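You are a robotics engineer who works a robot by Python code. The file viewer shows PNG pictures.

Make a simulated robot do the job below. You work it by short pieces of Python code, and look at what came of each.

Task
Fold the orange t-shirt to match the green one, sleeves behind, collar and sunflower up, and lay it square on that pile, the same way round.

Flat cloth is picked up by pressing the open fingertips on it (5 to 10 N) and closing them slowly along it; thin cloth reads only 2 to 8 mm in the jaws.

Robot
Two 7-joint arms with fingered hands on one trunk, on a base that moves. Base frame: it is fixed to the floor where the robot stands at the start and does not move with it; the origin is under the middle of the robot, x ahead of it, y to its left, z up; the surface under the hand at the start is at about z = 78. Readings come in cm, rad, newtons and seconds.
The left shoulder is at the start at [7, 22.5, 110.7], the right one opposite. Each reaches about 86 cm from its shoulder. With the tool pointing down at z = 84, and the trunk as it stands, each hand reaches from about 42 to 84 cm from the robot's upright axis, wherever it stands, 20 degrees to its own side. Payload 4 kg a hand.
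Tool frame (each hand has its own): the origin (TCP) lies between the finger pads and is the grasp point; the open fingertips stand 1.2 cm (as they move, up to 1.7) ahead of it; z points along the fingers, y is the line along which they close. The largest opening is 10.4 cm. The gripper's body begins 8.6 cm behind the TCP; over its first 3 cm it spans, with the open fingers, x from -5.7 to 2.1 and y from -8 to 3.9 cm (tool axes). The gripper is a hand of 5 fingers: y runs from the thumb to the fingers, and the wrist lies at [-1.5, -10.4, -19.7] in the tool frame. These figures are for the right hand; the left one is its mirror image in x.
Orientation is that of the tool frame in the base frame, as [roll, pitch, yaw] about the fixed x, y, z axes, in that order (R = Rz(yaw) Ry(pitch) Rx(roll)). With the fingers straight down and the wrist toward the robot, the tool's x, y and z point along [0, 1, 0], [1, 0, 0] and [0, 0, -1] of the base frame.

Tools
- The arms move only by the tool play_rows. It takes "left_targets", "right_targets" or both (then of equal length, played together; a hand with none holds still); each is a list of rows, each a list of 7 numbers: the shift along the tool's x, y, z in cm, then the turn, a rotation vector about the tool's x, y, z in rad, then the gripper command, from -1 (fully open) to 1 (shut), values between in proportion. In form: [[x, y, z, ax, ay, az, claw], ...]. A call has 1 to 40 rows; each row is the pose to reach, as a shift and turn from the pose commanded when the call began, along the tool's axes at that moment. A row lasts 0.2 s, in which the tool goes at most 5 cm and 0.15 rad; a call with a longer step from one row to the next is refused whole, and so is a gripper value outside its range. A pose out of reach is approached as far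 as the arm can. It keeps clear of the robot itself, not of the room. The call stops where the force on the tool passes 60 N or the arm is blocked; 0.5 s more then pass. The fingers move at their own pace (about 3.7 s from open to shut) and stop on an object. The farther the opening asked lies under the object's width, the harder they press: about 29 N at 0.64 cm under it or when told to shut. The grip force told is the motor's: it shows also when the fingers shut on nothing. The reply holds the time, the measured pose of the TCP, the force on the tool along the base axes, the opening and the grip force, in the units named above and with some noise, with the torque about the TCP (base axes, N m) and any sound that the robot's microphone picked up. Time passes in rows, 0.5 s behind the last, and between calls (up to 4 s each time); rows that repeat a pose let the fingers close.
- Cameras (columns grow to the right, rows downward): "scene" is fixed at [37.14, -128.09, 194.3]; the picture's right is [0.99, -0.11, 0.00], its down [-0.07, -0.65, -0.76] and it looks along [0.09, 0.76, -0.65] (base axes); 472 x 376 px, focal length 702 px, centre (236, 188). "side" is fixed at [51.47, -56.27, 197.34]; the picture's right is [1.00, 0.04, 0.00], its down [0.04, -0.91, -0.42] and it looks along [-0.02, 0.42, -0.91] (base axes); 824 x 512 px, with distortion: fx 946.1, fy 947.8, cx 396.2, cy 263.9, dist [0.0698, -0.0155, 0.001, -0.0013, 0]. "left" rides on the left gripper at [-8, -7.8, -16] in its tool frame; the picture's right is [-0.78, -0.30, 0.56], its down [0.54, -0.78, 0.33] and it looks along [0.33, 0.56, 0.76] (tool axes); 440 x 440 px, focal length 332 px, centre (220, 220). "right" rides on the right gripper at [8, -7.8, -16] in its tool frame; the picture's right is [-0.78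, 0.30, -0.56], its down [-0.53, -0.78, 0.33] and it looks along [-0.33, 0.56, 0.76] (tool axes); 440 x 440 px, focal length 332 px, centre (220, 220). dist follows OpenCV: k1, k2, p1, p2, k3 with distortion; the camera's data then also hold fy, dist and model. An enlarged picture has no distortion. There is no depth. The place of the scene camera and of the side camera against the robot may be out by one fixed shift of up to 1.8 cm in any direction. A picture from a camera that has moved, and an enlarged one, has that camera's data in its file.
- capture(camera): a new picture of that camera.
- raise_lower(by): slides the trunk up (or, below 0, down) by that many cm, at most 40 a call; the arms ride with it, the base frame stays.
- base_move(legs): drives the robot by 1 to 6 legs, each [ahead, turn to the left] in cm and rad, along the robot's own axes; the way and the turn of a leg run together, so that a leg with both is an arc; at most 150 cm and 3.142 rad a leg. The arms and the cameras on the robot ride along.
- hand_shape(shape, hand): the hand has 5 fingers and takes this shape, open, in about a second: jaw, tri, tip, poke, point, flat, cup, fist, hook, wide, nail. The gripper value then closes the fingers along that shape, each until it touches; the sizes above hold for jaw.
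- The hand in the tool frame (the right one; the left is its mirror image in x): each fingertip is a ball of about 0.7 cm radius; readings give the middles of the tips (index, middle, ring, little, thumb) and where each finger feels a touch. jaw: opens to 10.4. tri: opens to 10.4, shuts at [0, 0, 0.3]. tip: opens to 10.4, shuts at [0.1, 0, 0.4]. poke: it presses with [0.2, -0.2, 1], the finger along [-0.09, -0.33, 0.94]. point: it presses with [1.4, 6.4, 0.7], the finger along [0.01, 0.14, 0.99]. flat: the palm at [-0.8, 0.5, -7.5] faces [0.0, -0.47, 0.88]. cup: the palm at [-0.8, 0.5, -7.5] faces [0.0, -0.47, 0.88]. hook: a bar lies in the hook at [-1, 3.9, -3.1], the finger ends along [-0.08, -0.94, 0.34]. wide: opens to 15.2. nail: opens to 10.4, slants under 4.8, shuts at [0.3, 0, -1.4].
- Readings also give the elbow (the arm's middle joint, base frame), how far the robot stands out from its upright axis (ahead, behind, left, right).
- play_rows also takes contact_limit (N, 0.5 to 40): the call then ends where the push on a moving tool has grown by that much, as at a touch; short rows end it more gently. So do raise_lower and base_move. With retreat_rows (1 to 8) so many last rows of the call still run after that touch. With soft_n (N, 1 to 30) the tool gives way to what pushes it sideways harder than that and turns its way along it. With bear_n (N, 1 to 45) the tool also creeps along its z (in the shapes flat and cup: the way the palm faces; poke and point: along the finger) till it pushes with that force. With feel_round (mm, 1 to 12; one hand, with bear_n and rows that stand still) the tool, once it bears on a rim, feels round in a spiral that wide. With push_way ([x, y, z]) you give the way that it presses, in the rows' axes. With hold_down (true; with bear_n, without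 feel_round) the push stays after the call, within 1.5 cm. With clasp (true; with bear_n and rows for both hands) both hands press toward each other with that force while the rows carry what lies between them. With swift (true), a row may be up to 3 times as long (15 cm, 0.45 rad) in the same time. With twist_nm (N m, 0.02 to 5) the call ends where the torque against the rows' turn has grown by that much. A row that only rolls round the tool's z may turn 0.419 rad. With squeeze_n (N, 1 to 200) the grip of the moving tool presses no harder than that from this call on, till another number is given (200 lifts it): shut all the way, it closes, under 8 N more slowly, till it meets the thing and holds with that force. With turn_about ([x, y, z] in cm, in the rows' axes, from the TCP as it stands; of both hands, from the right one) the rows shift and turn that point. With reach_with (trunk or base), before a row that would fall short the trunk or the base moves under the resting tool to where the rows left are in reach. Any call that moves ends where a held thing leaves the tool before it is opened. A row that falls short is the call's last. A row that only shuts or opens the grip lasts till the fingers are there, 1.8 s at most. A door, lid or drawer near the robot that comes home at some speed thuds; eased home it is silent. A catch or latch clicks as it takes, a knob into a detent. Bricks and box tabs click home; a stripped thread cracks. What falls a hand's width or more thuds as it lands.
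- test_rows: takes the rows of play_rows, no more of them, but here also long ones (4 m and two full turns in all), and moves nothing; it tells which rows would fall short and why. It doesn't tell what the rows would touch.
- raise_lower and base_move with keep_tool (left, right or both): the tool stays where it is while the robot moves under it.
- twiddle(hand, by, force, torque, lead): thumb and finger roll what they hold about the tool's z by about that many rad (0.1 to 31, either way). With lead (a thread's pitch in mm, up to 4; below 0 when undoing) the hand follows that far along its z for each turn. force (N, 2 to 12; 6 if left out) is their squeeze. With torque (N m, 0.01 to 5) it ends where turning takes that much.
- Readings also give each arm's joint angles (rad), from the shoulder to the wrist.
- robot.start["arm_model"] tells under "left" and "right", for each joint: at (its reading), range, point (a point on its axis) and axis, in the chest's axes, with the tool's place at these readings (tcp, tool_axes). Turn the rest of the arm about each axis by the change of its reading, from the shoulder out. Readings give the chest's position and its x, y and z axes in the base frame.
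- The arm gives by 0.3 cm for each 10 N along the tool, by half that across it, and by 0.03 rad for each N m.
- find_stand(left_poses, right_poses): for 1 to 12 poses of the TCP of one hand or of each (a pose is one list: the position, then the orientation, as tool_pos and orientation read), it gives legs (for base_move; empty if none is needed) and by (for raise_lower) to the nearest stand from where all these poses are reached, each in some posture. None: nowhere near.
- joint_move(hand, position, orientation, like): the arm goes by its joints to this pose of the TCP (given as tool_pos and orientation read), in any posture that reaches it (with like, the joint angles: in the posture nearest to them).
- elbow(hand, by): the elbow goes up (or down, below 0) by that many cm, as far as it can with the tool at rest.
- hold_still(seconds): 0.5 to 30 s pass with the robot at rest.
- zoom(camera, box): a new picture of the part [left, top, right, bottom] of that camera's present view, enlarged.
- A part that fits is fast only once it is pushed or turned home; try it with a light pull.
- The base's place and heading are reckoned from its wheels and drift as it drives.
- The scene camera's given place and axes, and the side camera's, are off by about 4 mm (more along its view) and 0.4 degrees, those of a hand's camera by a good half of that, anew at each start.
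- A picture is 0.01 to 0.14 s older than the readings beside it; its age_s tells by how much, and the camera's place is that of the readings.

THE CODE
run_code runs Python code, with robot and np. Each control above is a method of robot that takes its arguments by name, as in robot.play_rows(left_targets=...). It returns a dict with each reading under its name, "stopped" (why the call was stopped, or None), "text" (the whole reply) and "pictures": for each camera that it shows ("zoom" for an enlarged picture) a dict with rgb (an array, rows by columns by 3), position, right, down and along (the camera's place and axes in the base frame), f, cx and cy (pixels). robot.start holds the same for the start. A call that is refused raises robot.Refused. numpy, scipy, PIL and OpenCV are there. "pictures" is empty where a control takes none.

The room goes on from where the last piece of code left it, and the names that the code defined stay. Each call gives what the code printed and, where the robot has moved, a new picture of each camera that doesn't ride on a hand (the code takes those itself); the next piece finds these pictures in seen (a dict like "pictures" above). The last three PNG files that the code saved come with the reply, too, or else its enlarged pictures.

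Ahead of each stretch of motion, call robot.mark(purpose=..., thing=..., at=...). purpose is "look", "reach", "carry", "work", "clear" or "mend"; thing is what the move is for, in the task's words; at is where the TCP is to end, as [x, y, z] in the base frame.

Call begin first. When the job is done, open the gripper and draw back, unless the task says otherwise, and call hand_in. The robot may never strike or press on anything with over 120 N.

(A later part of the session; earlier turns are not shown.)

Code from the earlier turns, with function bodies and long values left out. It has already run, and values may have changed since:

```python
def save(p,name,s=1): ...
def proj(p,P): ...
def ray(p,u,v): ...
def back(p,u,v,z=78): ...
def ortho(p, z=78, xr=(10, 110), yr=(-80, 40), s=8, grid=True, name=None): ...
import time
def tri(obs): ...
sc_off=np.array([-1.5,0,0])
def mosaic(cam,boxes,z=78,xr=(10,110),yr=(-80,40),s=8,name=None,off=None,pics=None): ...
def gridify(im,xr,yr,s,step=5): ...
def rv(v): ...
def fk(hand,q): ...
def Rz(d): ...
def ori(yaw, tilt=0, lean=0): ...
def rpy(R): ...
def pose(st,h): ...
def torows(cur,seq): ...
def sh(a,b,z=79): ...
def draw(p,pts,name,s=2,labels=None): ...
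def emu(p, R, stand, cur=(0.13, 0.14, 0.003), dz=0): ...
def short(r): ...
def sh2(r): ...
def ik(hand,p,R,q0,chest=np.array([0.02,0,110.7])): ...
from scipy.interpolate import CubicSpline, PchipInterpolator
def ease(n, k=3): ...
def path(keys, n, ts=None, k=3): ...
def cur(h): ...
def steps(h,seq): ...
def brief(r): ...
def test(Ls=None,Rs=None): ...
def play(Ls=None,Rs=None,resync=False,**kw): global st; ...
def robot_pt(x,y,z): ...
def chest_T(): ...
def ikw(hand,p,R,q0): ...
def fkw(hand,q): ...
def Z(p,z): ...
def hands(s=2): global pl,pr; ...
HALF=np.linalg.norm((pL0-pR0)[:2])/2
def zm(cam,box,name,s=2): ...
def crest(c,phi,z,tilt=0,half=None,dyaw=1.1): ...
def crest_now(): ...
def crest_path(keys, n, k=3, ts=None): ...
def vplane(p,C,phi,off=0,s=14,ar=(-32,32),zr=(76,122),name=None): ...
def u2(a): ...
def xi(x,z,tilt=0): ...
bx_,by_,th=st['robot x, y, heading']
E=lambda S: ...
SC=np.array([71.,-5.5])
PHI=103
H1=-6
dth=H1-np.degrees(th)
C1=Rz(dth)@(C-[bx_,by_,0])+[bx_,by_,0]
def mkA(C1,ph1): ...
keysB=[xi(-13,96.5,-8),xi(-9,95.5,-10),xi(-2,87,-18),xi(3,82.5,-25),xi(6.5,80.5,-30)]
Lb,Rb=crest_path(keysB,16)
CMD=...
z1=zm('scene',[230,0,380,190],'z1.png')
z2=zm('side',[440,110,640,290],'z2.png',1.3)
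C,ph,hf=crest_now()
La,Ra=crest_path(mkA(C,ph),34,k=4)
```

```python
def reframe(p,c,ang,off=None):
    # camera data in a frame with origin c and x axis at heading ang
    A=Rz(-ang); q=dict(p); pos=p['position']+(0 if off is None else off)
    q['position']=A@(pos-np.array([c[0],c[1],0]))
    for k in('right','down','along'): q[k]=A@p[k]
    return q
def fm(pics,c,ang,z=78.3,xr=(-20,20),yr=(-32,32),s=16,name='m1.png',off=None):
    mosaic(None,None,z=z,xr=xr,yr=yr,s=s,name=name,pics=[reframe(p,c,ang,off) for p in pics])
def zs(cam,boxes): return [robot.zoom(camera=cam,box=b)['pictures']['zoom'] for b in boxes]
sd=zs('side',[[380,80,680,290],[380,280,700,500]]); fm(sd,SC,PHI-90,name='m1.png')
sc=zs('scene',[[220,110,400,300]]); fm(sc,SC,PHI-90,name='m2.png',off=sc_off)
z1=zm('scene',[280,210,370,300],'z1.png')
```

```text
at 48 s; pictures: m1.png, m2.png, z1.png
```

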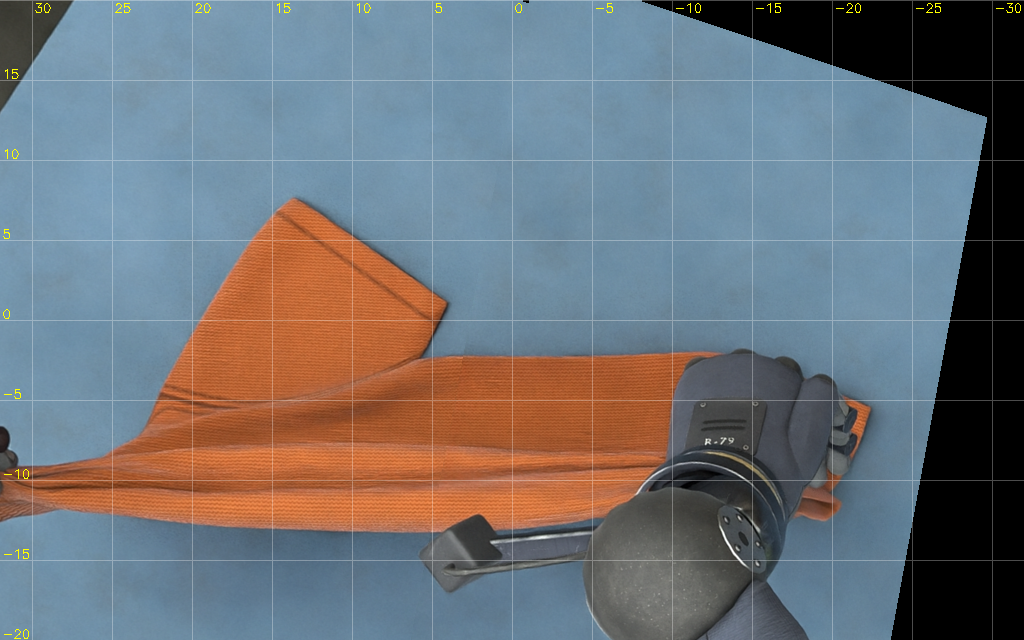

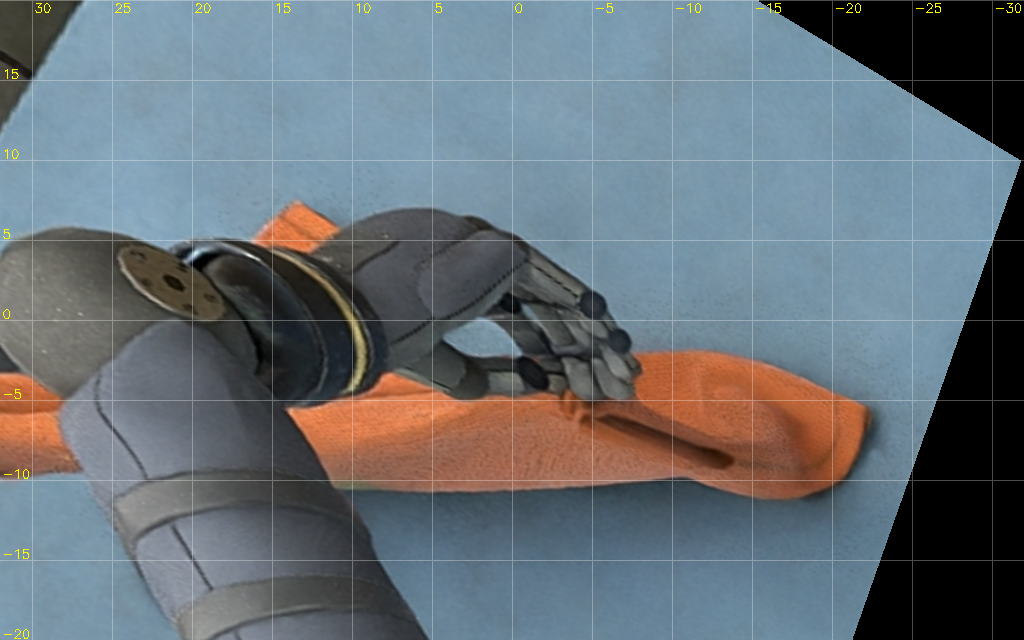

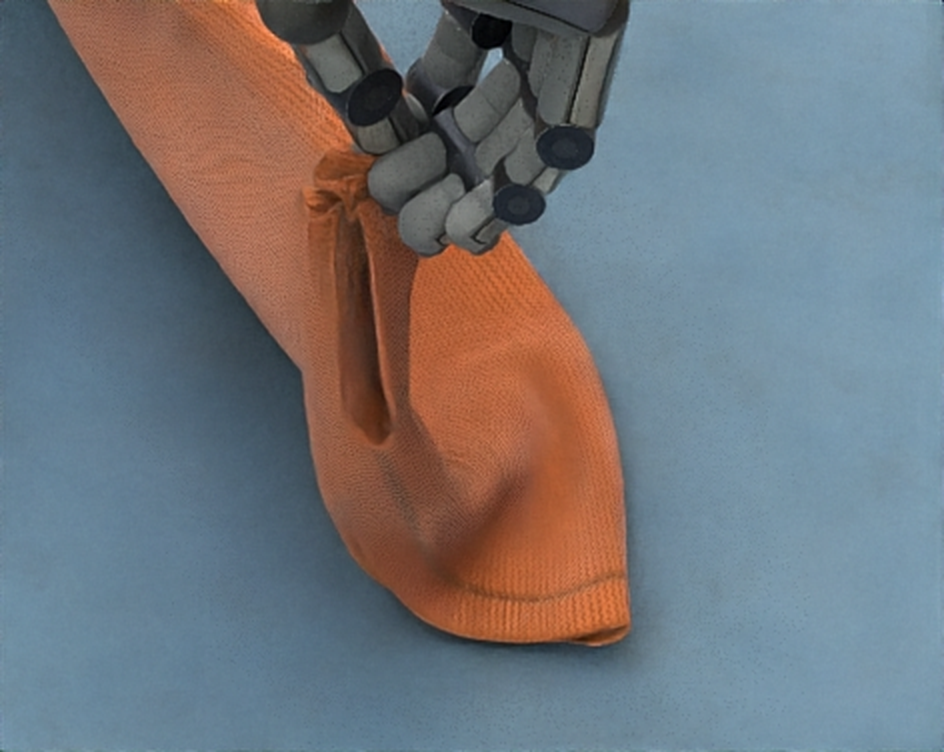

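```python
keysB=[xi(-13,96.5,-8),xi(-10.2,94.2,-10),xi(-4,86.3,-18),xi(1,82.8,-25),xi(4.6,81.2,-30)]
Lb,Rb=crest_path(keysB,22,k=4)
robot.mark(purpose='work',thing='orange t-shirt',at=[float(v) for v in Rb[-1][0]])
if test(Lb,Rb):
    play(Lb,Rb); hands()
    sd=zs('side',[[400,80,700,290],[400,280,720,500]]); fm(sd,SC,PHI-90,z=79,name='m1.png')
```

```text
L steps (np.float64(1.36), 0.028)
R steps (np.float64(1.36), 0.028)
ok
{'stopped': None, 'time_s': 53.1, 'left_tool_pos': [70.79, 15.57, 81.21], 'left_force': [0.2, -0.8, 0.2], 'left_opening': 0.23, 'left_gripper_force': 29.6, 'right_tool_pos': [80.01, -24.47, 81.19], 'right_force': [-0.9, 0.5, -0.8], 'right_opening': 0.19, 'right_gripper_force': 28.6}
wall 151.7
at 53 s; pictures: scene, side, l.png, r.png, m1.png
```

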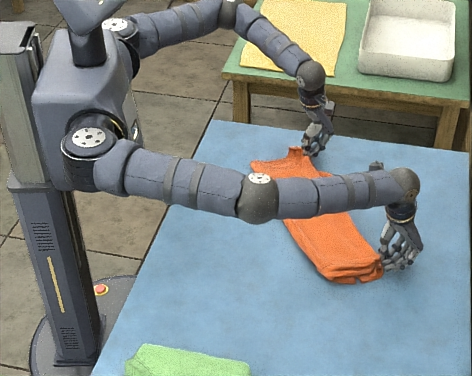

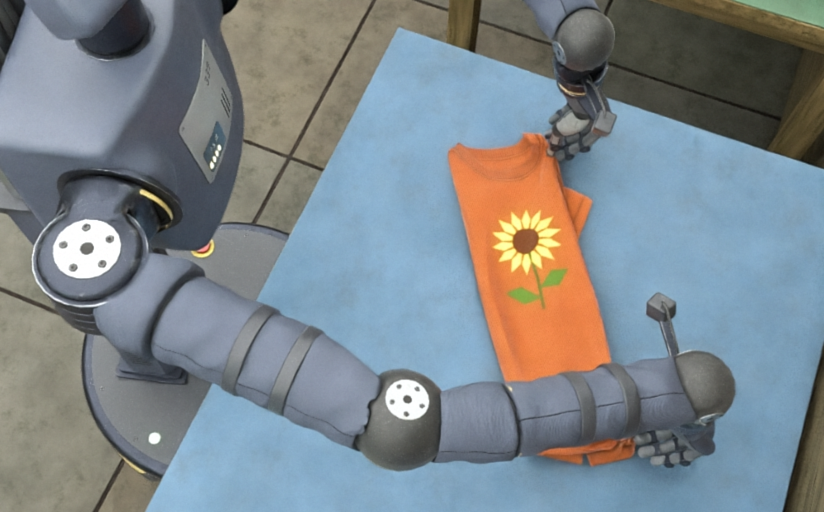

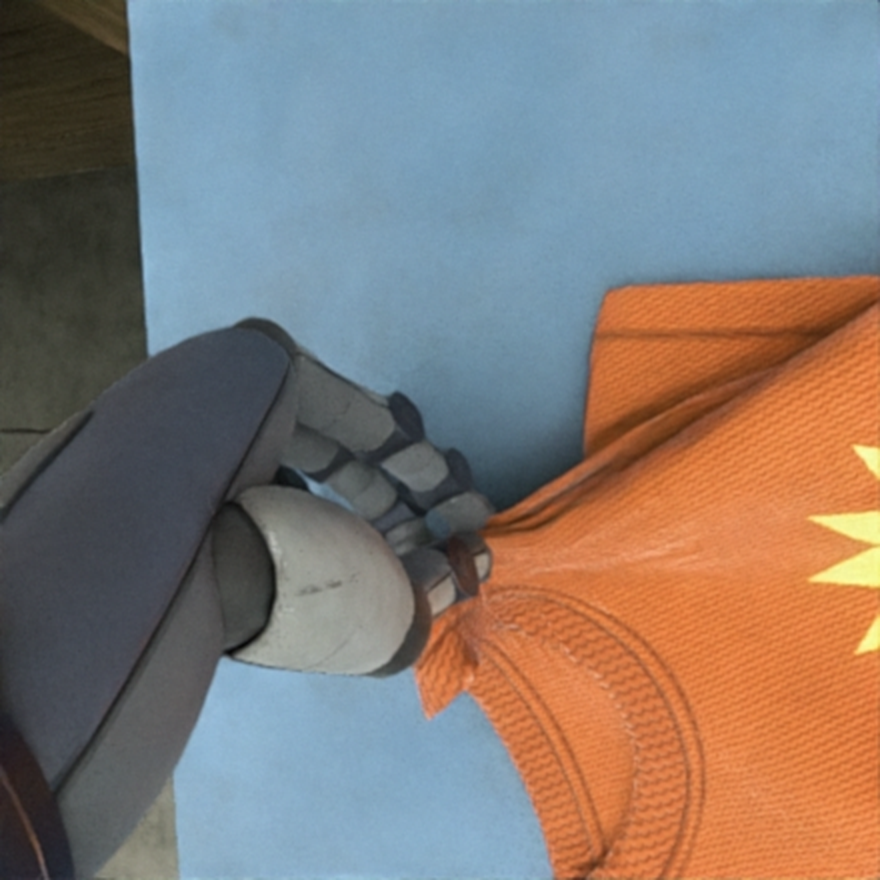

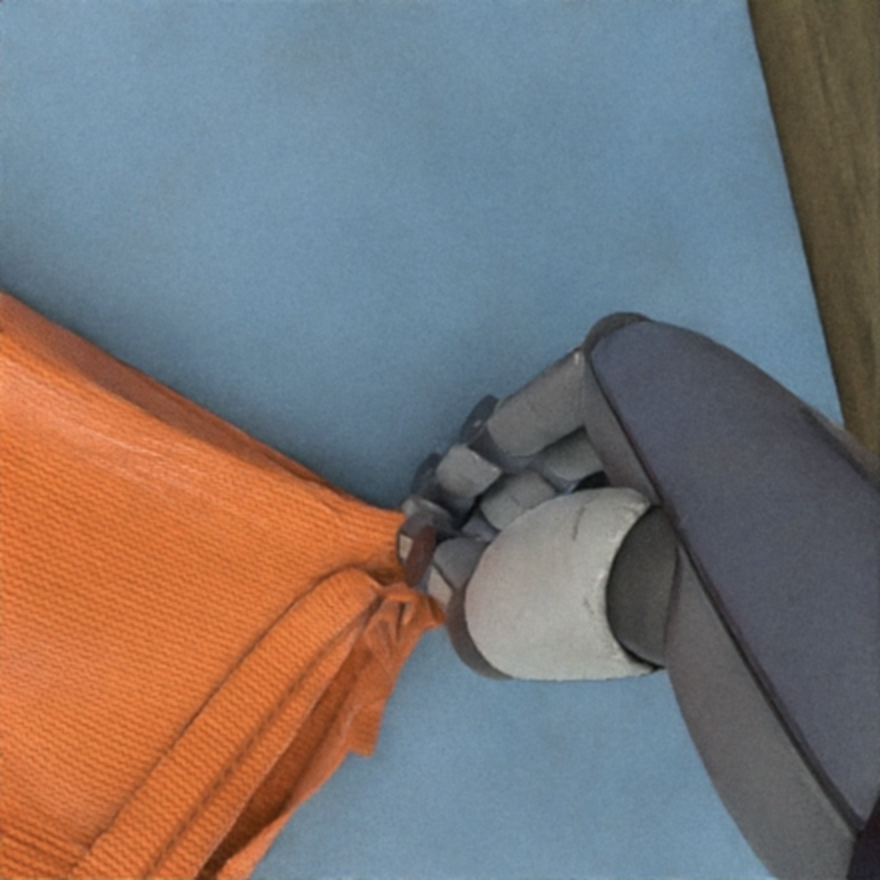

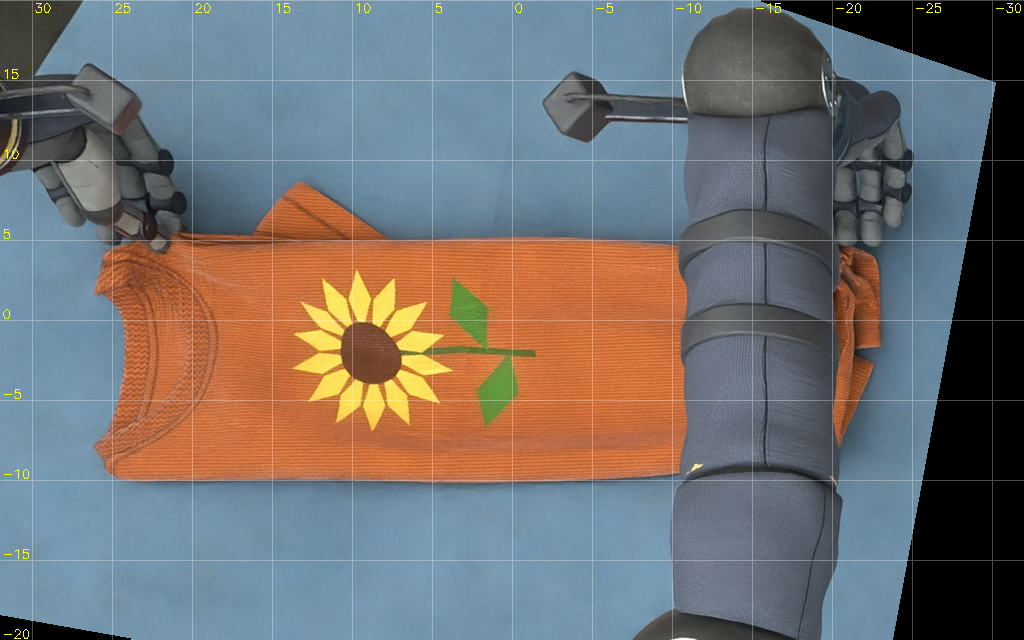

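```python
z1=zm('scene',[290,215,410,300],'z1.png'); z2=zm('right',[0,140,260,440],'z2.png'); z3=zm('side',[440,110,660,380],'z3.png',1.5)
```

```text
at 53 s; pictures: z1.png, z2.png, z3.png
```

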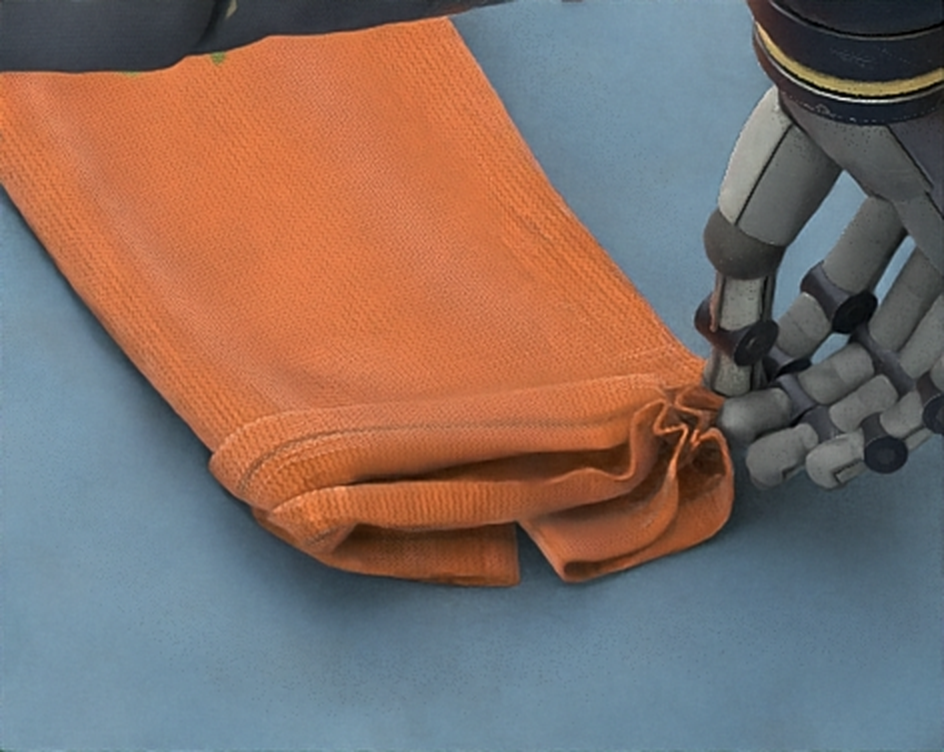

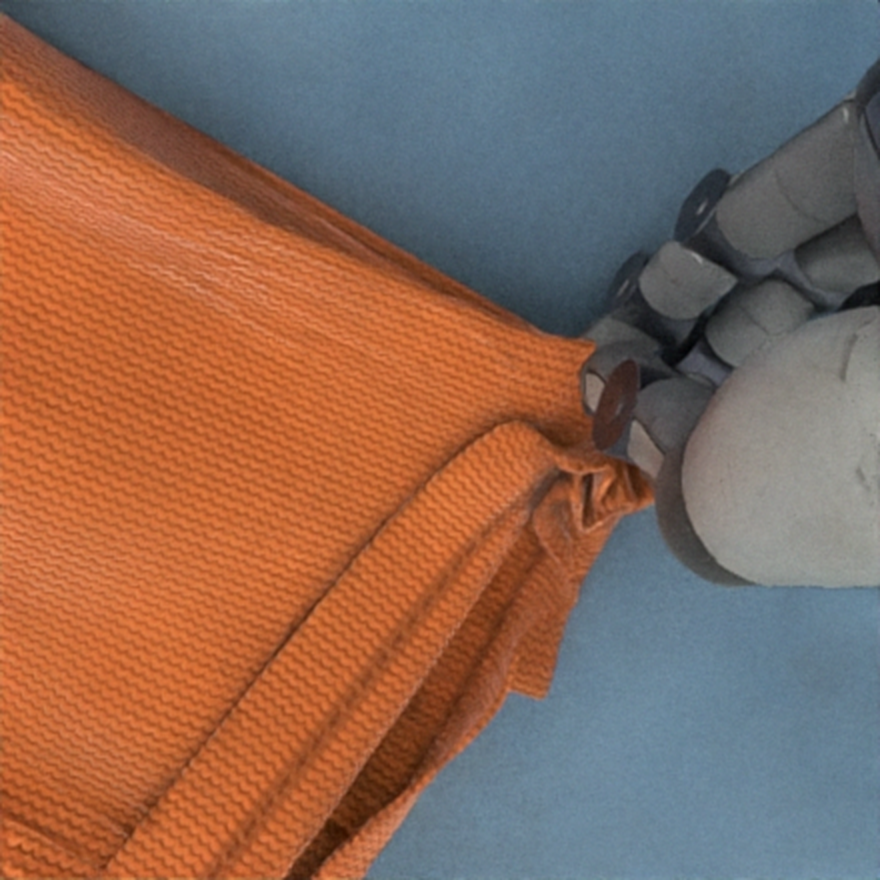

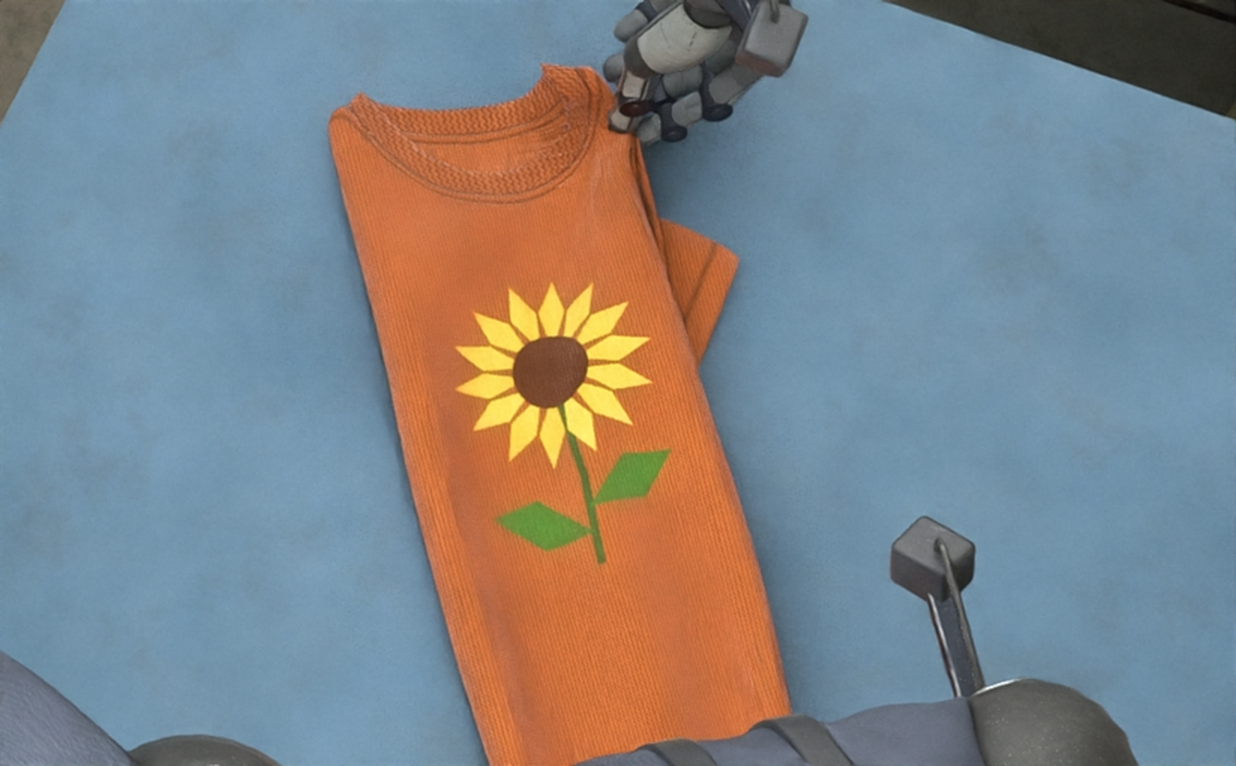

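```python
Lb,Rb=crest_path([xi(4.6,81.2,-30),xi(7.2,81.2,-30)],6,k=2)
robot.mark(purpose='work',thing='orange t-shirt',at=[float(v) for v in Rb[-1][0]])
if test(Lb,Rb):
    play(Lb,Rb)
    sd=zs('side',[[400,80,700,290],[400,280,720,500]]); fm(sd,SC,PHI-90,z=79,name='m1.png')
    z1=zm('scene',[300,215,420,300],'z1.png'); z2=zm('left',[180,100,440,440],'z2.png')
```

```text
L steps (np.float64(0.65), 0.0)
R steps (np.float64(0.65), 0.0)
ok
{'stopped': None, 'time_s': 54.8, 'left_tool_pos': [73.36, 16.24, 81.16], 'left_force': [-0.7, -0.8, 1.1], 'left_opening': 0.23, 'left_gripper_force': 28.5, 'right_tool_pos': [82.58, -23.9, 81.22], 'right_force': [0.4, 0.7, 0.4], 'right_opening': 0.19, 'right_gripper_force': 29.2}
wall 43.3
at 55 s; pictures: scene, side, m1.png, z1.png, z2.png
```

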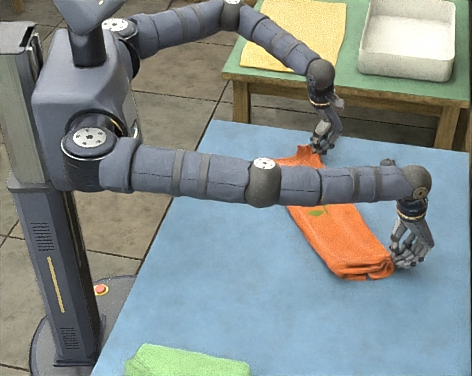

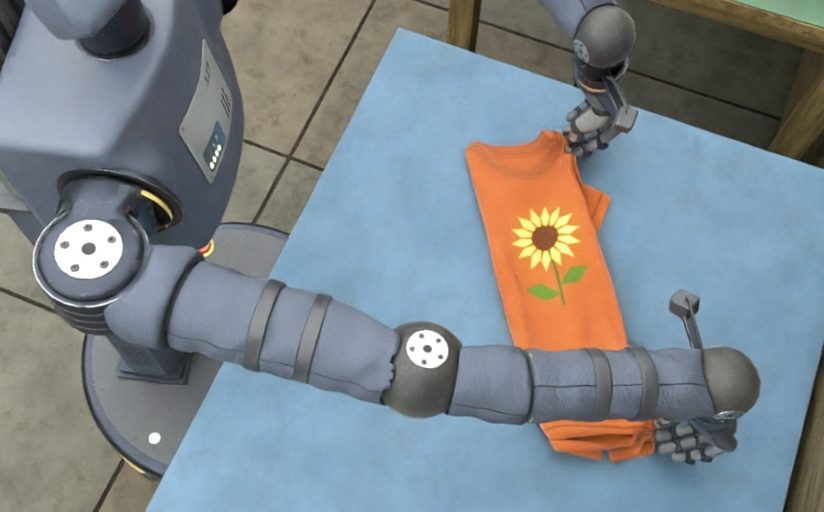

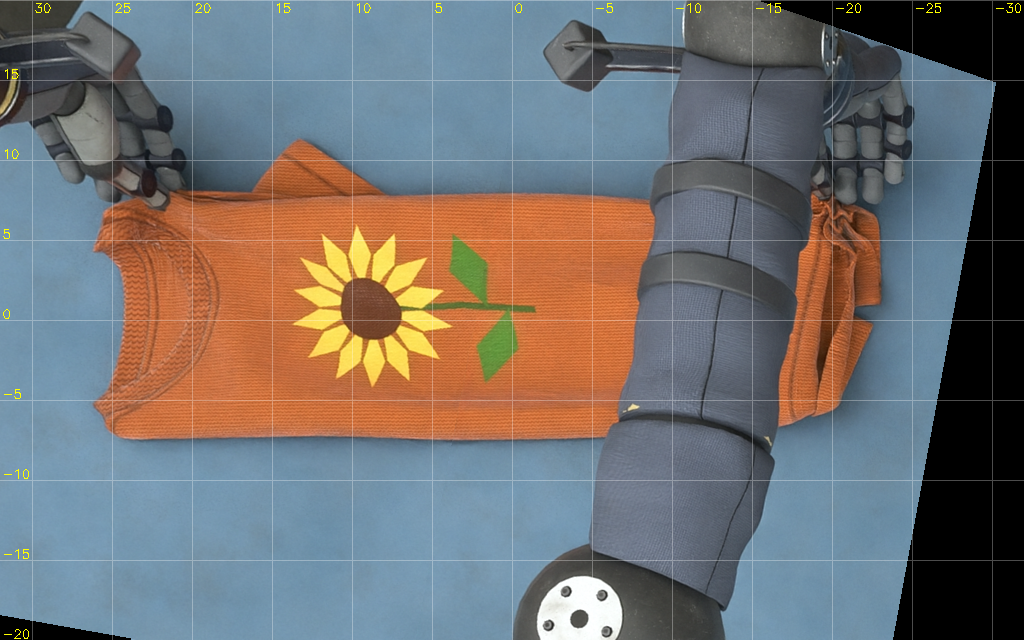

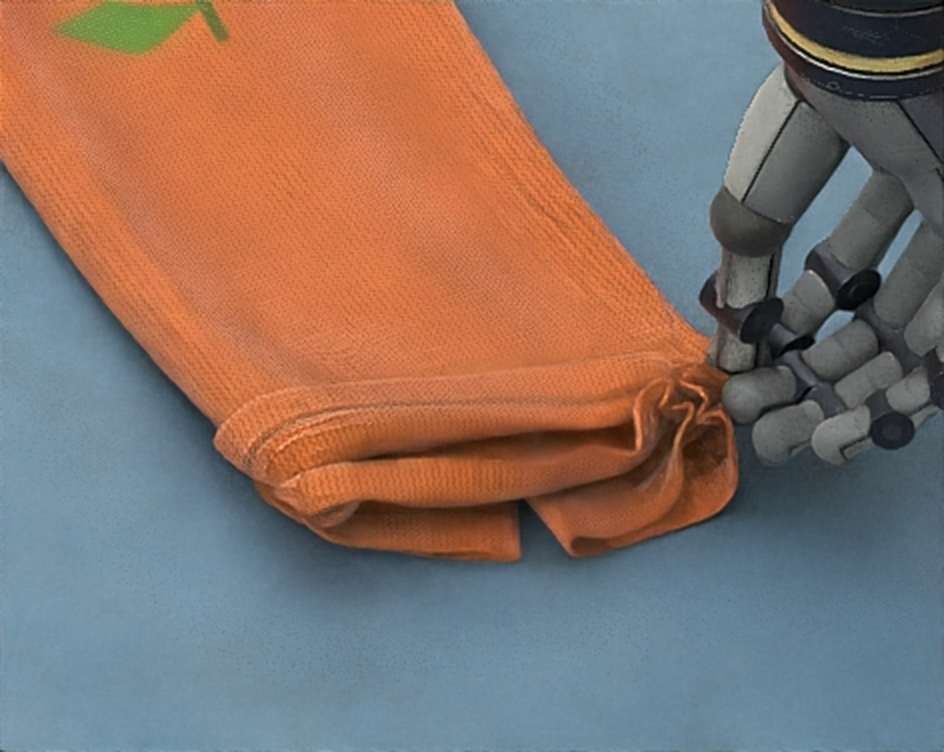

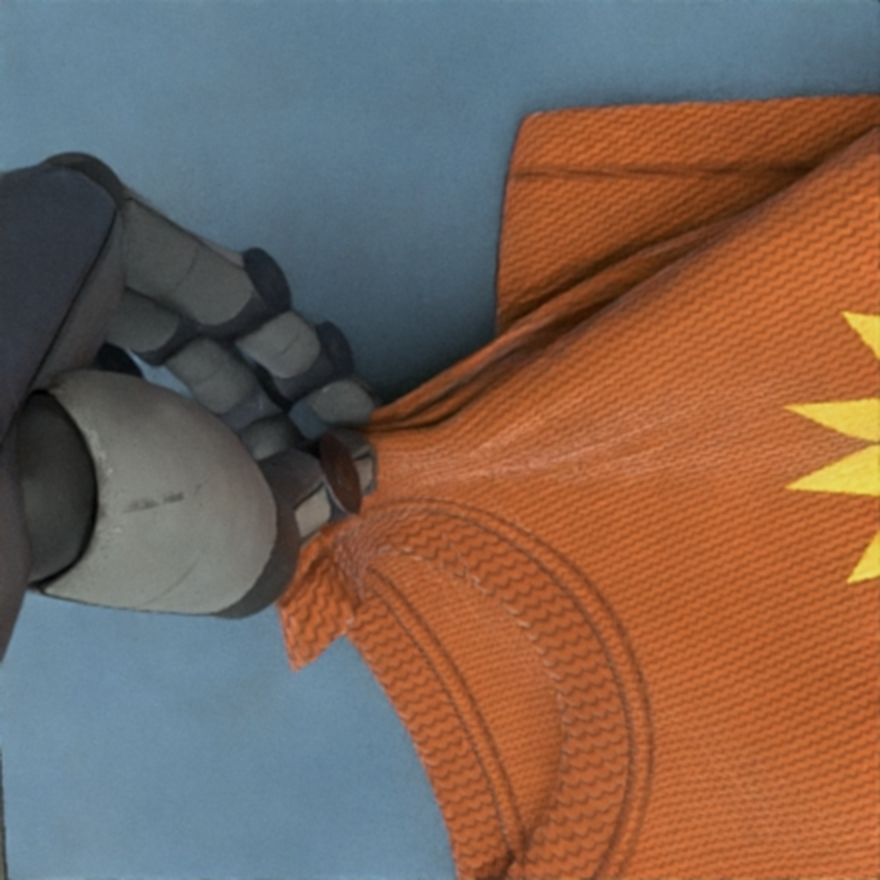

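```python
D=np.r_[u2(PHI),0]; F=np.r_[u2(PHI-90),0]; SC3=np.r_[SC,0]
def hp(side,x,z,tilt,eta=None):
    e=(HALF if side=='left' else -HALF) if eta is None else eta
    return (SC3+e*D+x*F+[0,0,z],ori(PHI-90+1.1,tilt),1.0)
def two(keysL,keysR,n,k=3):
    KL=np.array(keysL,float);KR=np.array(keysR,float)
    d=np.linalg.norm(np.diff(KL[:,:2],axis=0),axis=1); ts=np.r_[0,np.cumsum(d)]/d.sum(); s=np.clip(ease(n,k),0,1)
    return [hp('left',*v) for v in PchipInterpolator(ts,KL)(s)],[hp('right',*v) for v in PchipInterpolator(ts,KR)(s)]
Lc,Rc=two([(7.2,81.2,-30),(1,88.5,-22),(-6.5,96,-13),(-13.3,98.3,-8)],[(7.2,81.2,-30),(0.5,87.7,-22),(-6.8,94.2,-13),(-13,96.0,-8)],20)
robot.mark(purpose='mend',thing='orange t-shirt',at=[float(v) for v in Rc[-1][0]])
if test(Lc,Rc):
    play(Lc,Rc)
    sd=zs('side',[[380,60,680,290],[380,280,700,500]]); fm(sd,SC,PHI-90,z=78.3,name='m1.png')
    sc=zs('scene',[[220,110,400,300]]); fm(sc,SC,PHI-90,name='m2.png',off=sc_off)
    z1=zm('scene',[275,205,375,305],'z1.png')
```

```text
L steps (np.float64(1.68), 0.025)
R steps (np.float64(1.58), 0.025)
ok
{'stopped': None, 'time_s': 59.4, 'left_tool_pos': [53.43, 11.55, 98.36], 'left_force': [1.8, -1.2, 0.5], 'left_opening': 0.19, 'left_gripper_force': 29.0, 'right_tool_pos': [62.88, -28.41, 95.99], 'right_force': [0.5, 0.5, -0.4], 'right_opening': 0.19, 'right_gripper_force': 28.4}
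wall 72.0
at 60 s; pictures: scene, side, m1.png, m2.png, z1.png
```

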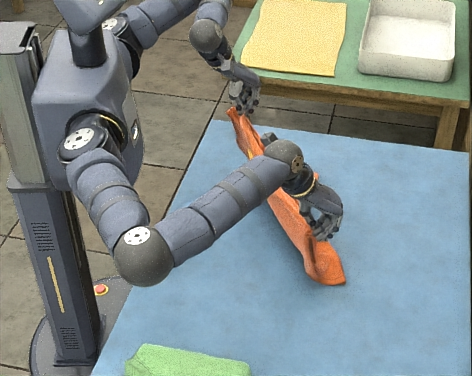

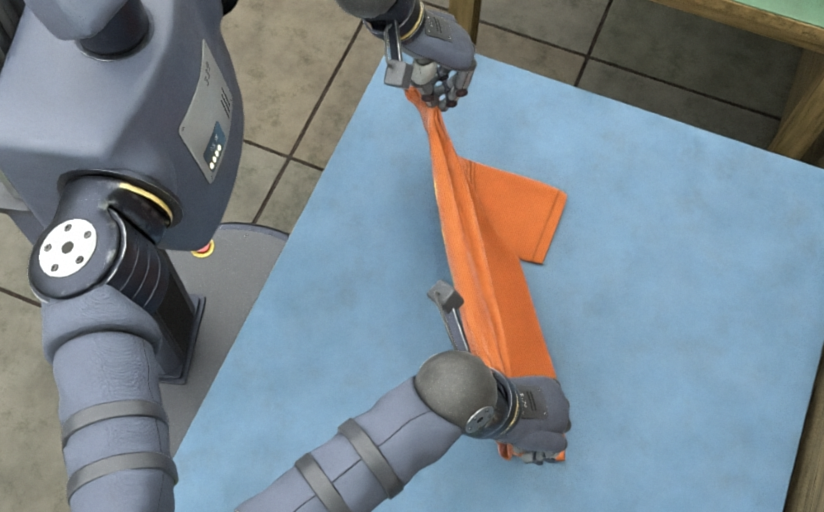

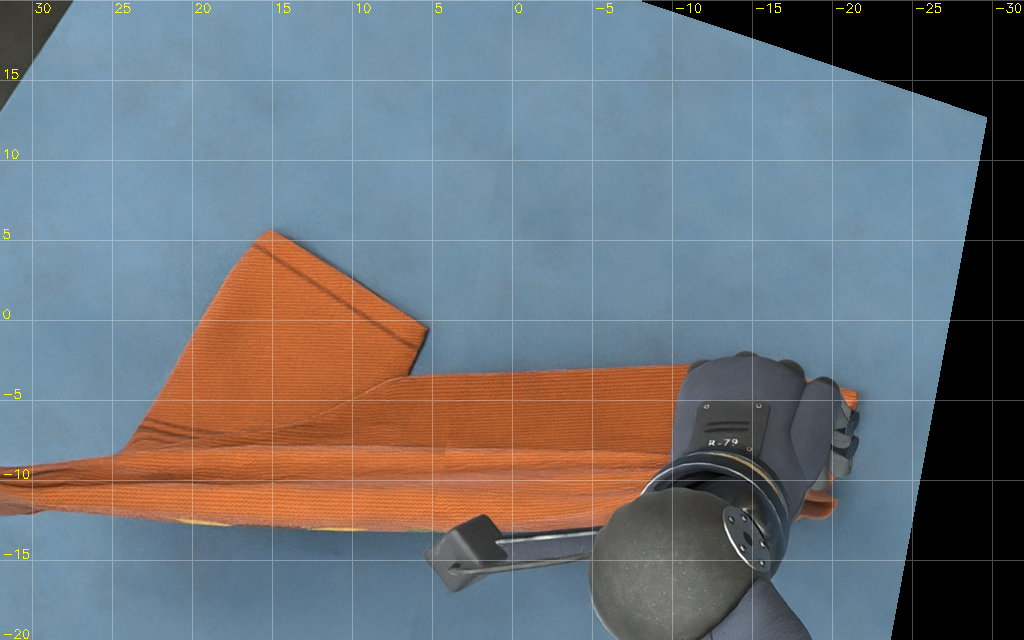

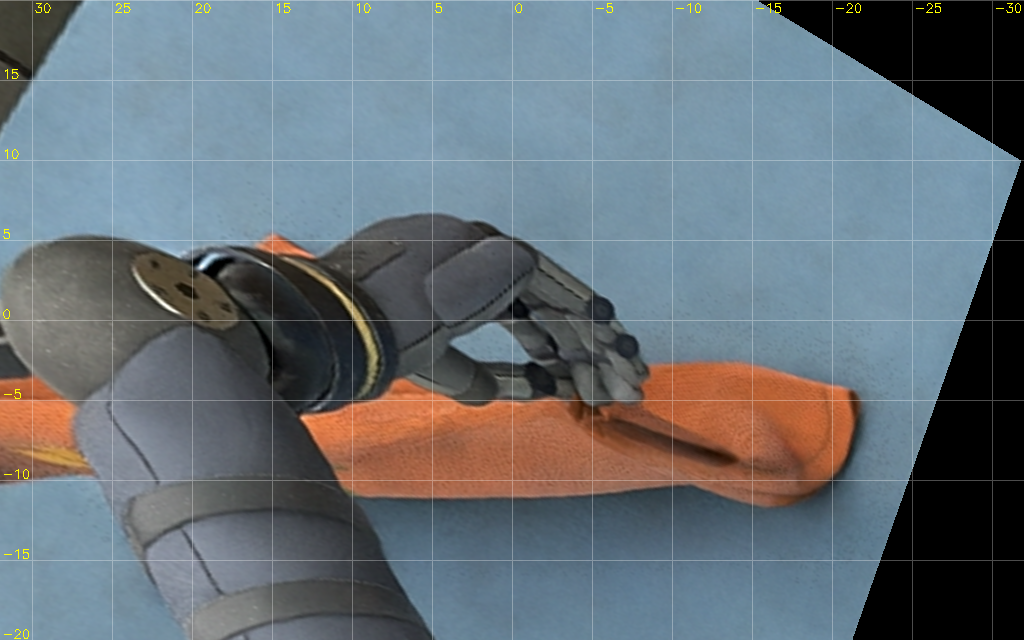

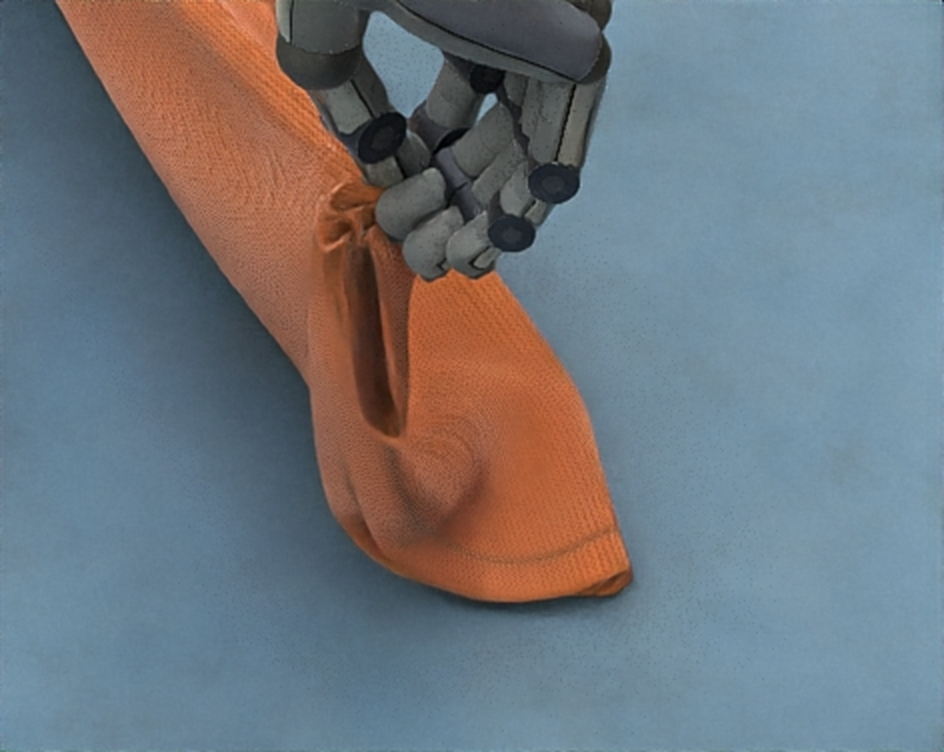

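```python
Ld,Rd=two([(-13.3,98.3,-8),(-9.8,97,-10),(-5,92,-14),(0,86.3,-19),(4.2,82.9,-24),(7.2,81.2,-27)],
          [(-13,96,-8),(-9.8,95,-10),(-5.4,90.7,-14),(-0.8,85.7,-19),(3.1,82.7,-24),(6.0,81.2,-27)],24,k=4)
robot.mark(purpose='work',thing='orange t-shirt',at=[float(v) for v in Rd[-1][0]])
if test(Ld,Rd):
    play(Ld,Rd)
    sd=zs('side',[[400,80,700,290],[400,280,720,500]]); fm(sd,SC,PHI-90,z=79,name='m1.png')
    z1=zm('scene',[290,205,420,300],'z1.png'); z2=zm('left',[180,100,440,440],'z2.png')
```

```text
L steps (np.float64(1.41), 0.023)
R steps (np.float64(1.25), 0.023)
ok
{'stopped': None, 'time_s': 65.4, 'left_tool_pos': [73.39, 16.18, 81.24], 'left_force': [-0.4, -1.3, 1.8], 'left_opening': 0.19, 'left_gripper_force': 29.0, 'right_tool_pos': [81.41, -24.18, 81.25], 'right_force': [-0.9, 1.2, -1.0], 'right_opening': 0.19, 'right_gripper_force': 29.3}
wall 148.0
at 67 s; pictures: scene, side, m1.png, z1.png, z2.png
```

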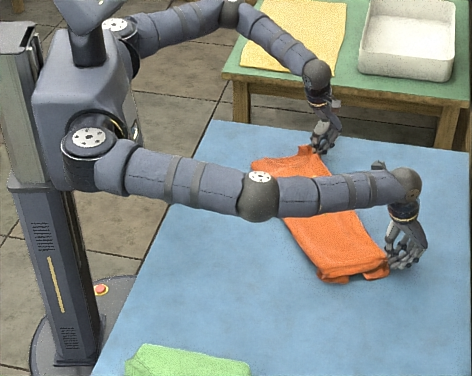

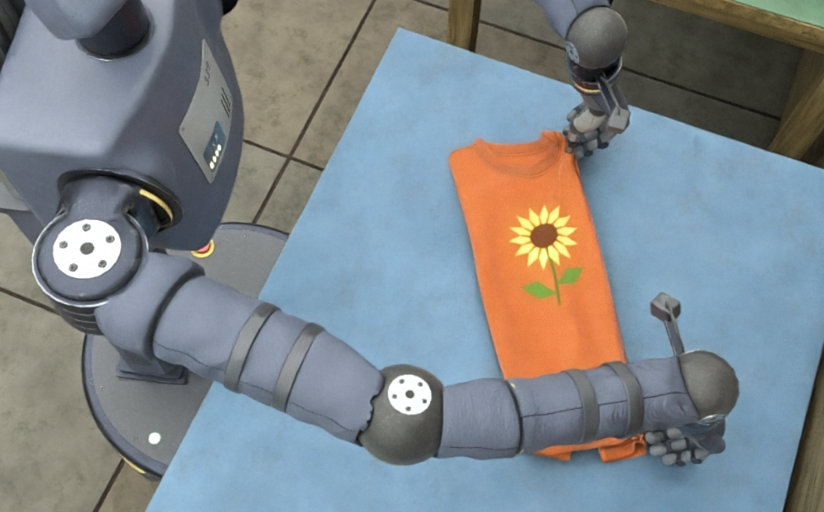

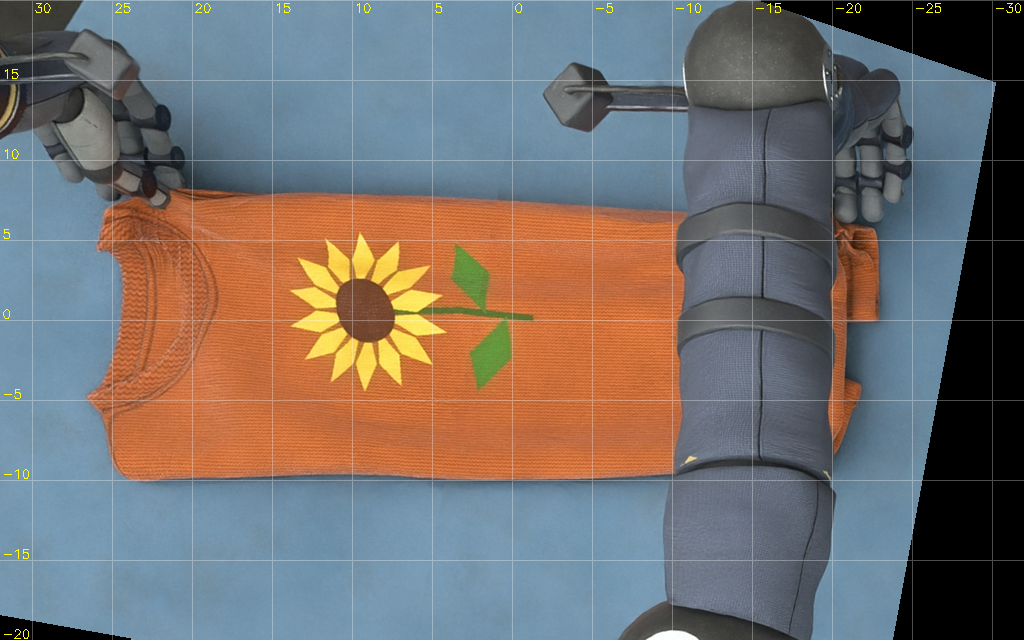

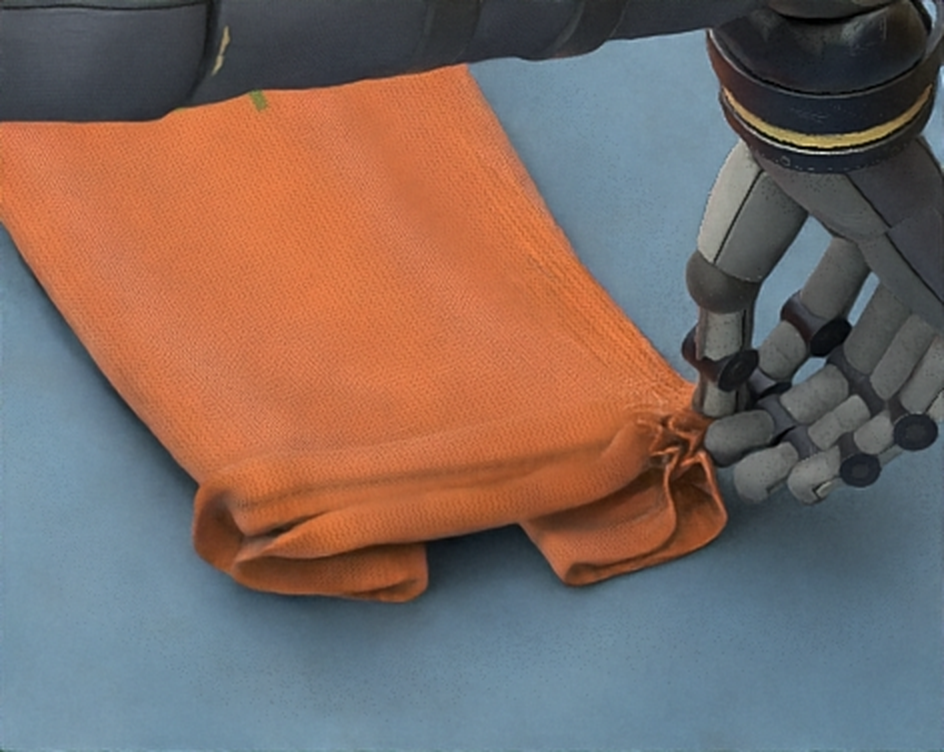

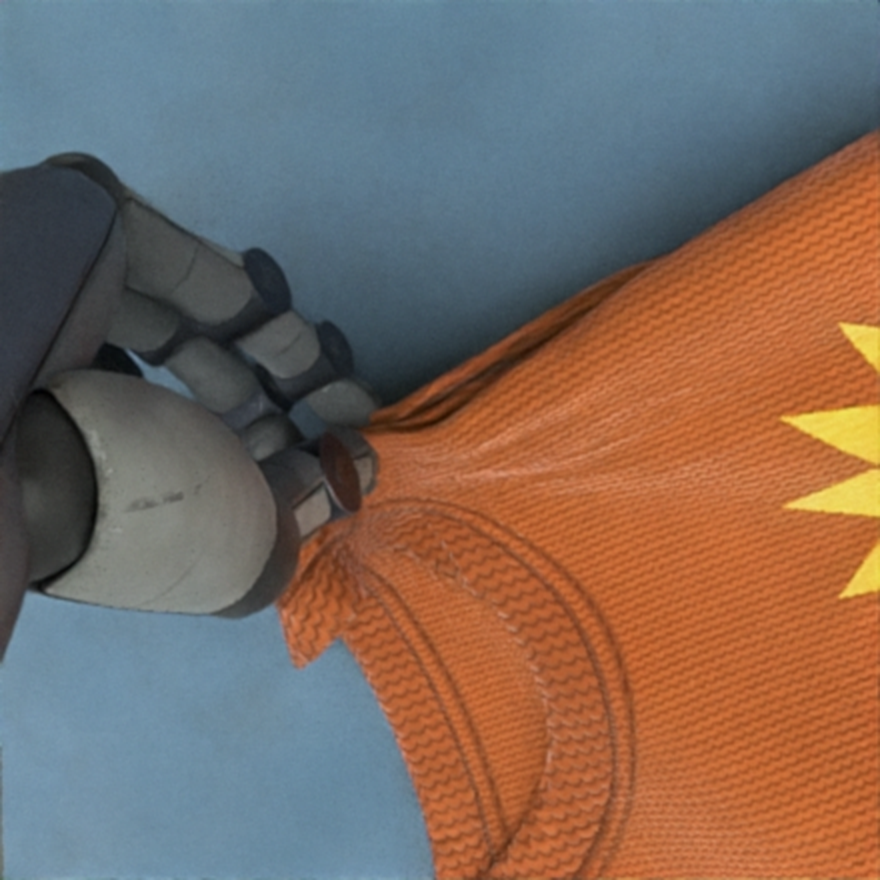

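```python
def rel(h,dx,dz,g,tilt=-27): 
    return (CMD[h][0]+dx*F+[0,0,dz],ori(PHI-90+1.1,tilt),g)
prof=[(0,-.1,.8),(0,-.2,.6),(0,-.2,.4),(0,-.2,.23),(0,-.2,.23),(0,-.1,.23),(.1,.2,.23),(.3,.8,.23),(.5,1.8,.23),(.6,3,.23),(.5,4.5,.23),(0,6,.23),(-.5,7.2,.23),(-1,8,.23)]
tl=[-27]*9+[-25,-22,-18,-15,-13]
Le=[rel('left',*p,t) for p,t in zip(prof,tl)]; Re=[rel('right',*p,t) for p,t in zip(prof,tl)]
robot.mark(purpose='clear',thing='orange t-shirt',at=[float(v) for v in Re[-1][0]])
if test(Le,Re):
    play(Le,Re)
    sd=zs('side',[[400,80,700,290],[400,280,720,500]]); fm(sd,SC,PHI-90,z=79,name='m1.png')
    z1=zm('scene',[290,205,420,300],'z1.png'); z2=zm('scene',[235,120,355,200],'z2.png')
```

```text
L steps (np.float64(1.58), 0.07)
R steps (np.float64(1.58), 0.07)
ok
{'stopped': None, 'time_s': 71.6, 'left_tool_pos': [72.34, 15.95, 89.24], 'left_force': [1.9, 0.4, 1.0], 'left_opening': 3.72, 'left_gripper_force': 0.0, 'right_tool_pos': [80.4, -24.37, 89.25], 'right_force': [-0.2, 1.7, 0.4], 'right_opening': 3.91, 'right_gripper_force': 0.1}
wall 77.3
at 72 s; pictures: scene, side, m1.png, z1.png, z2.png
```

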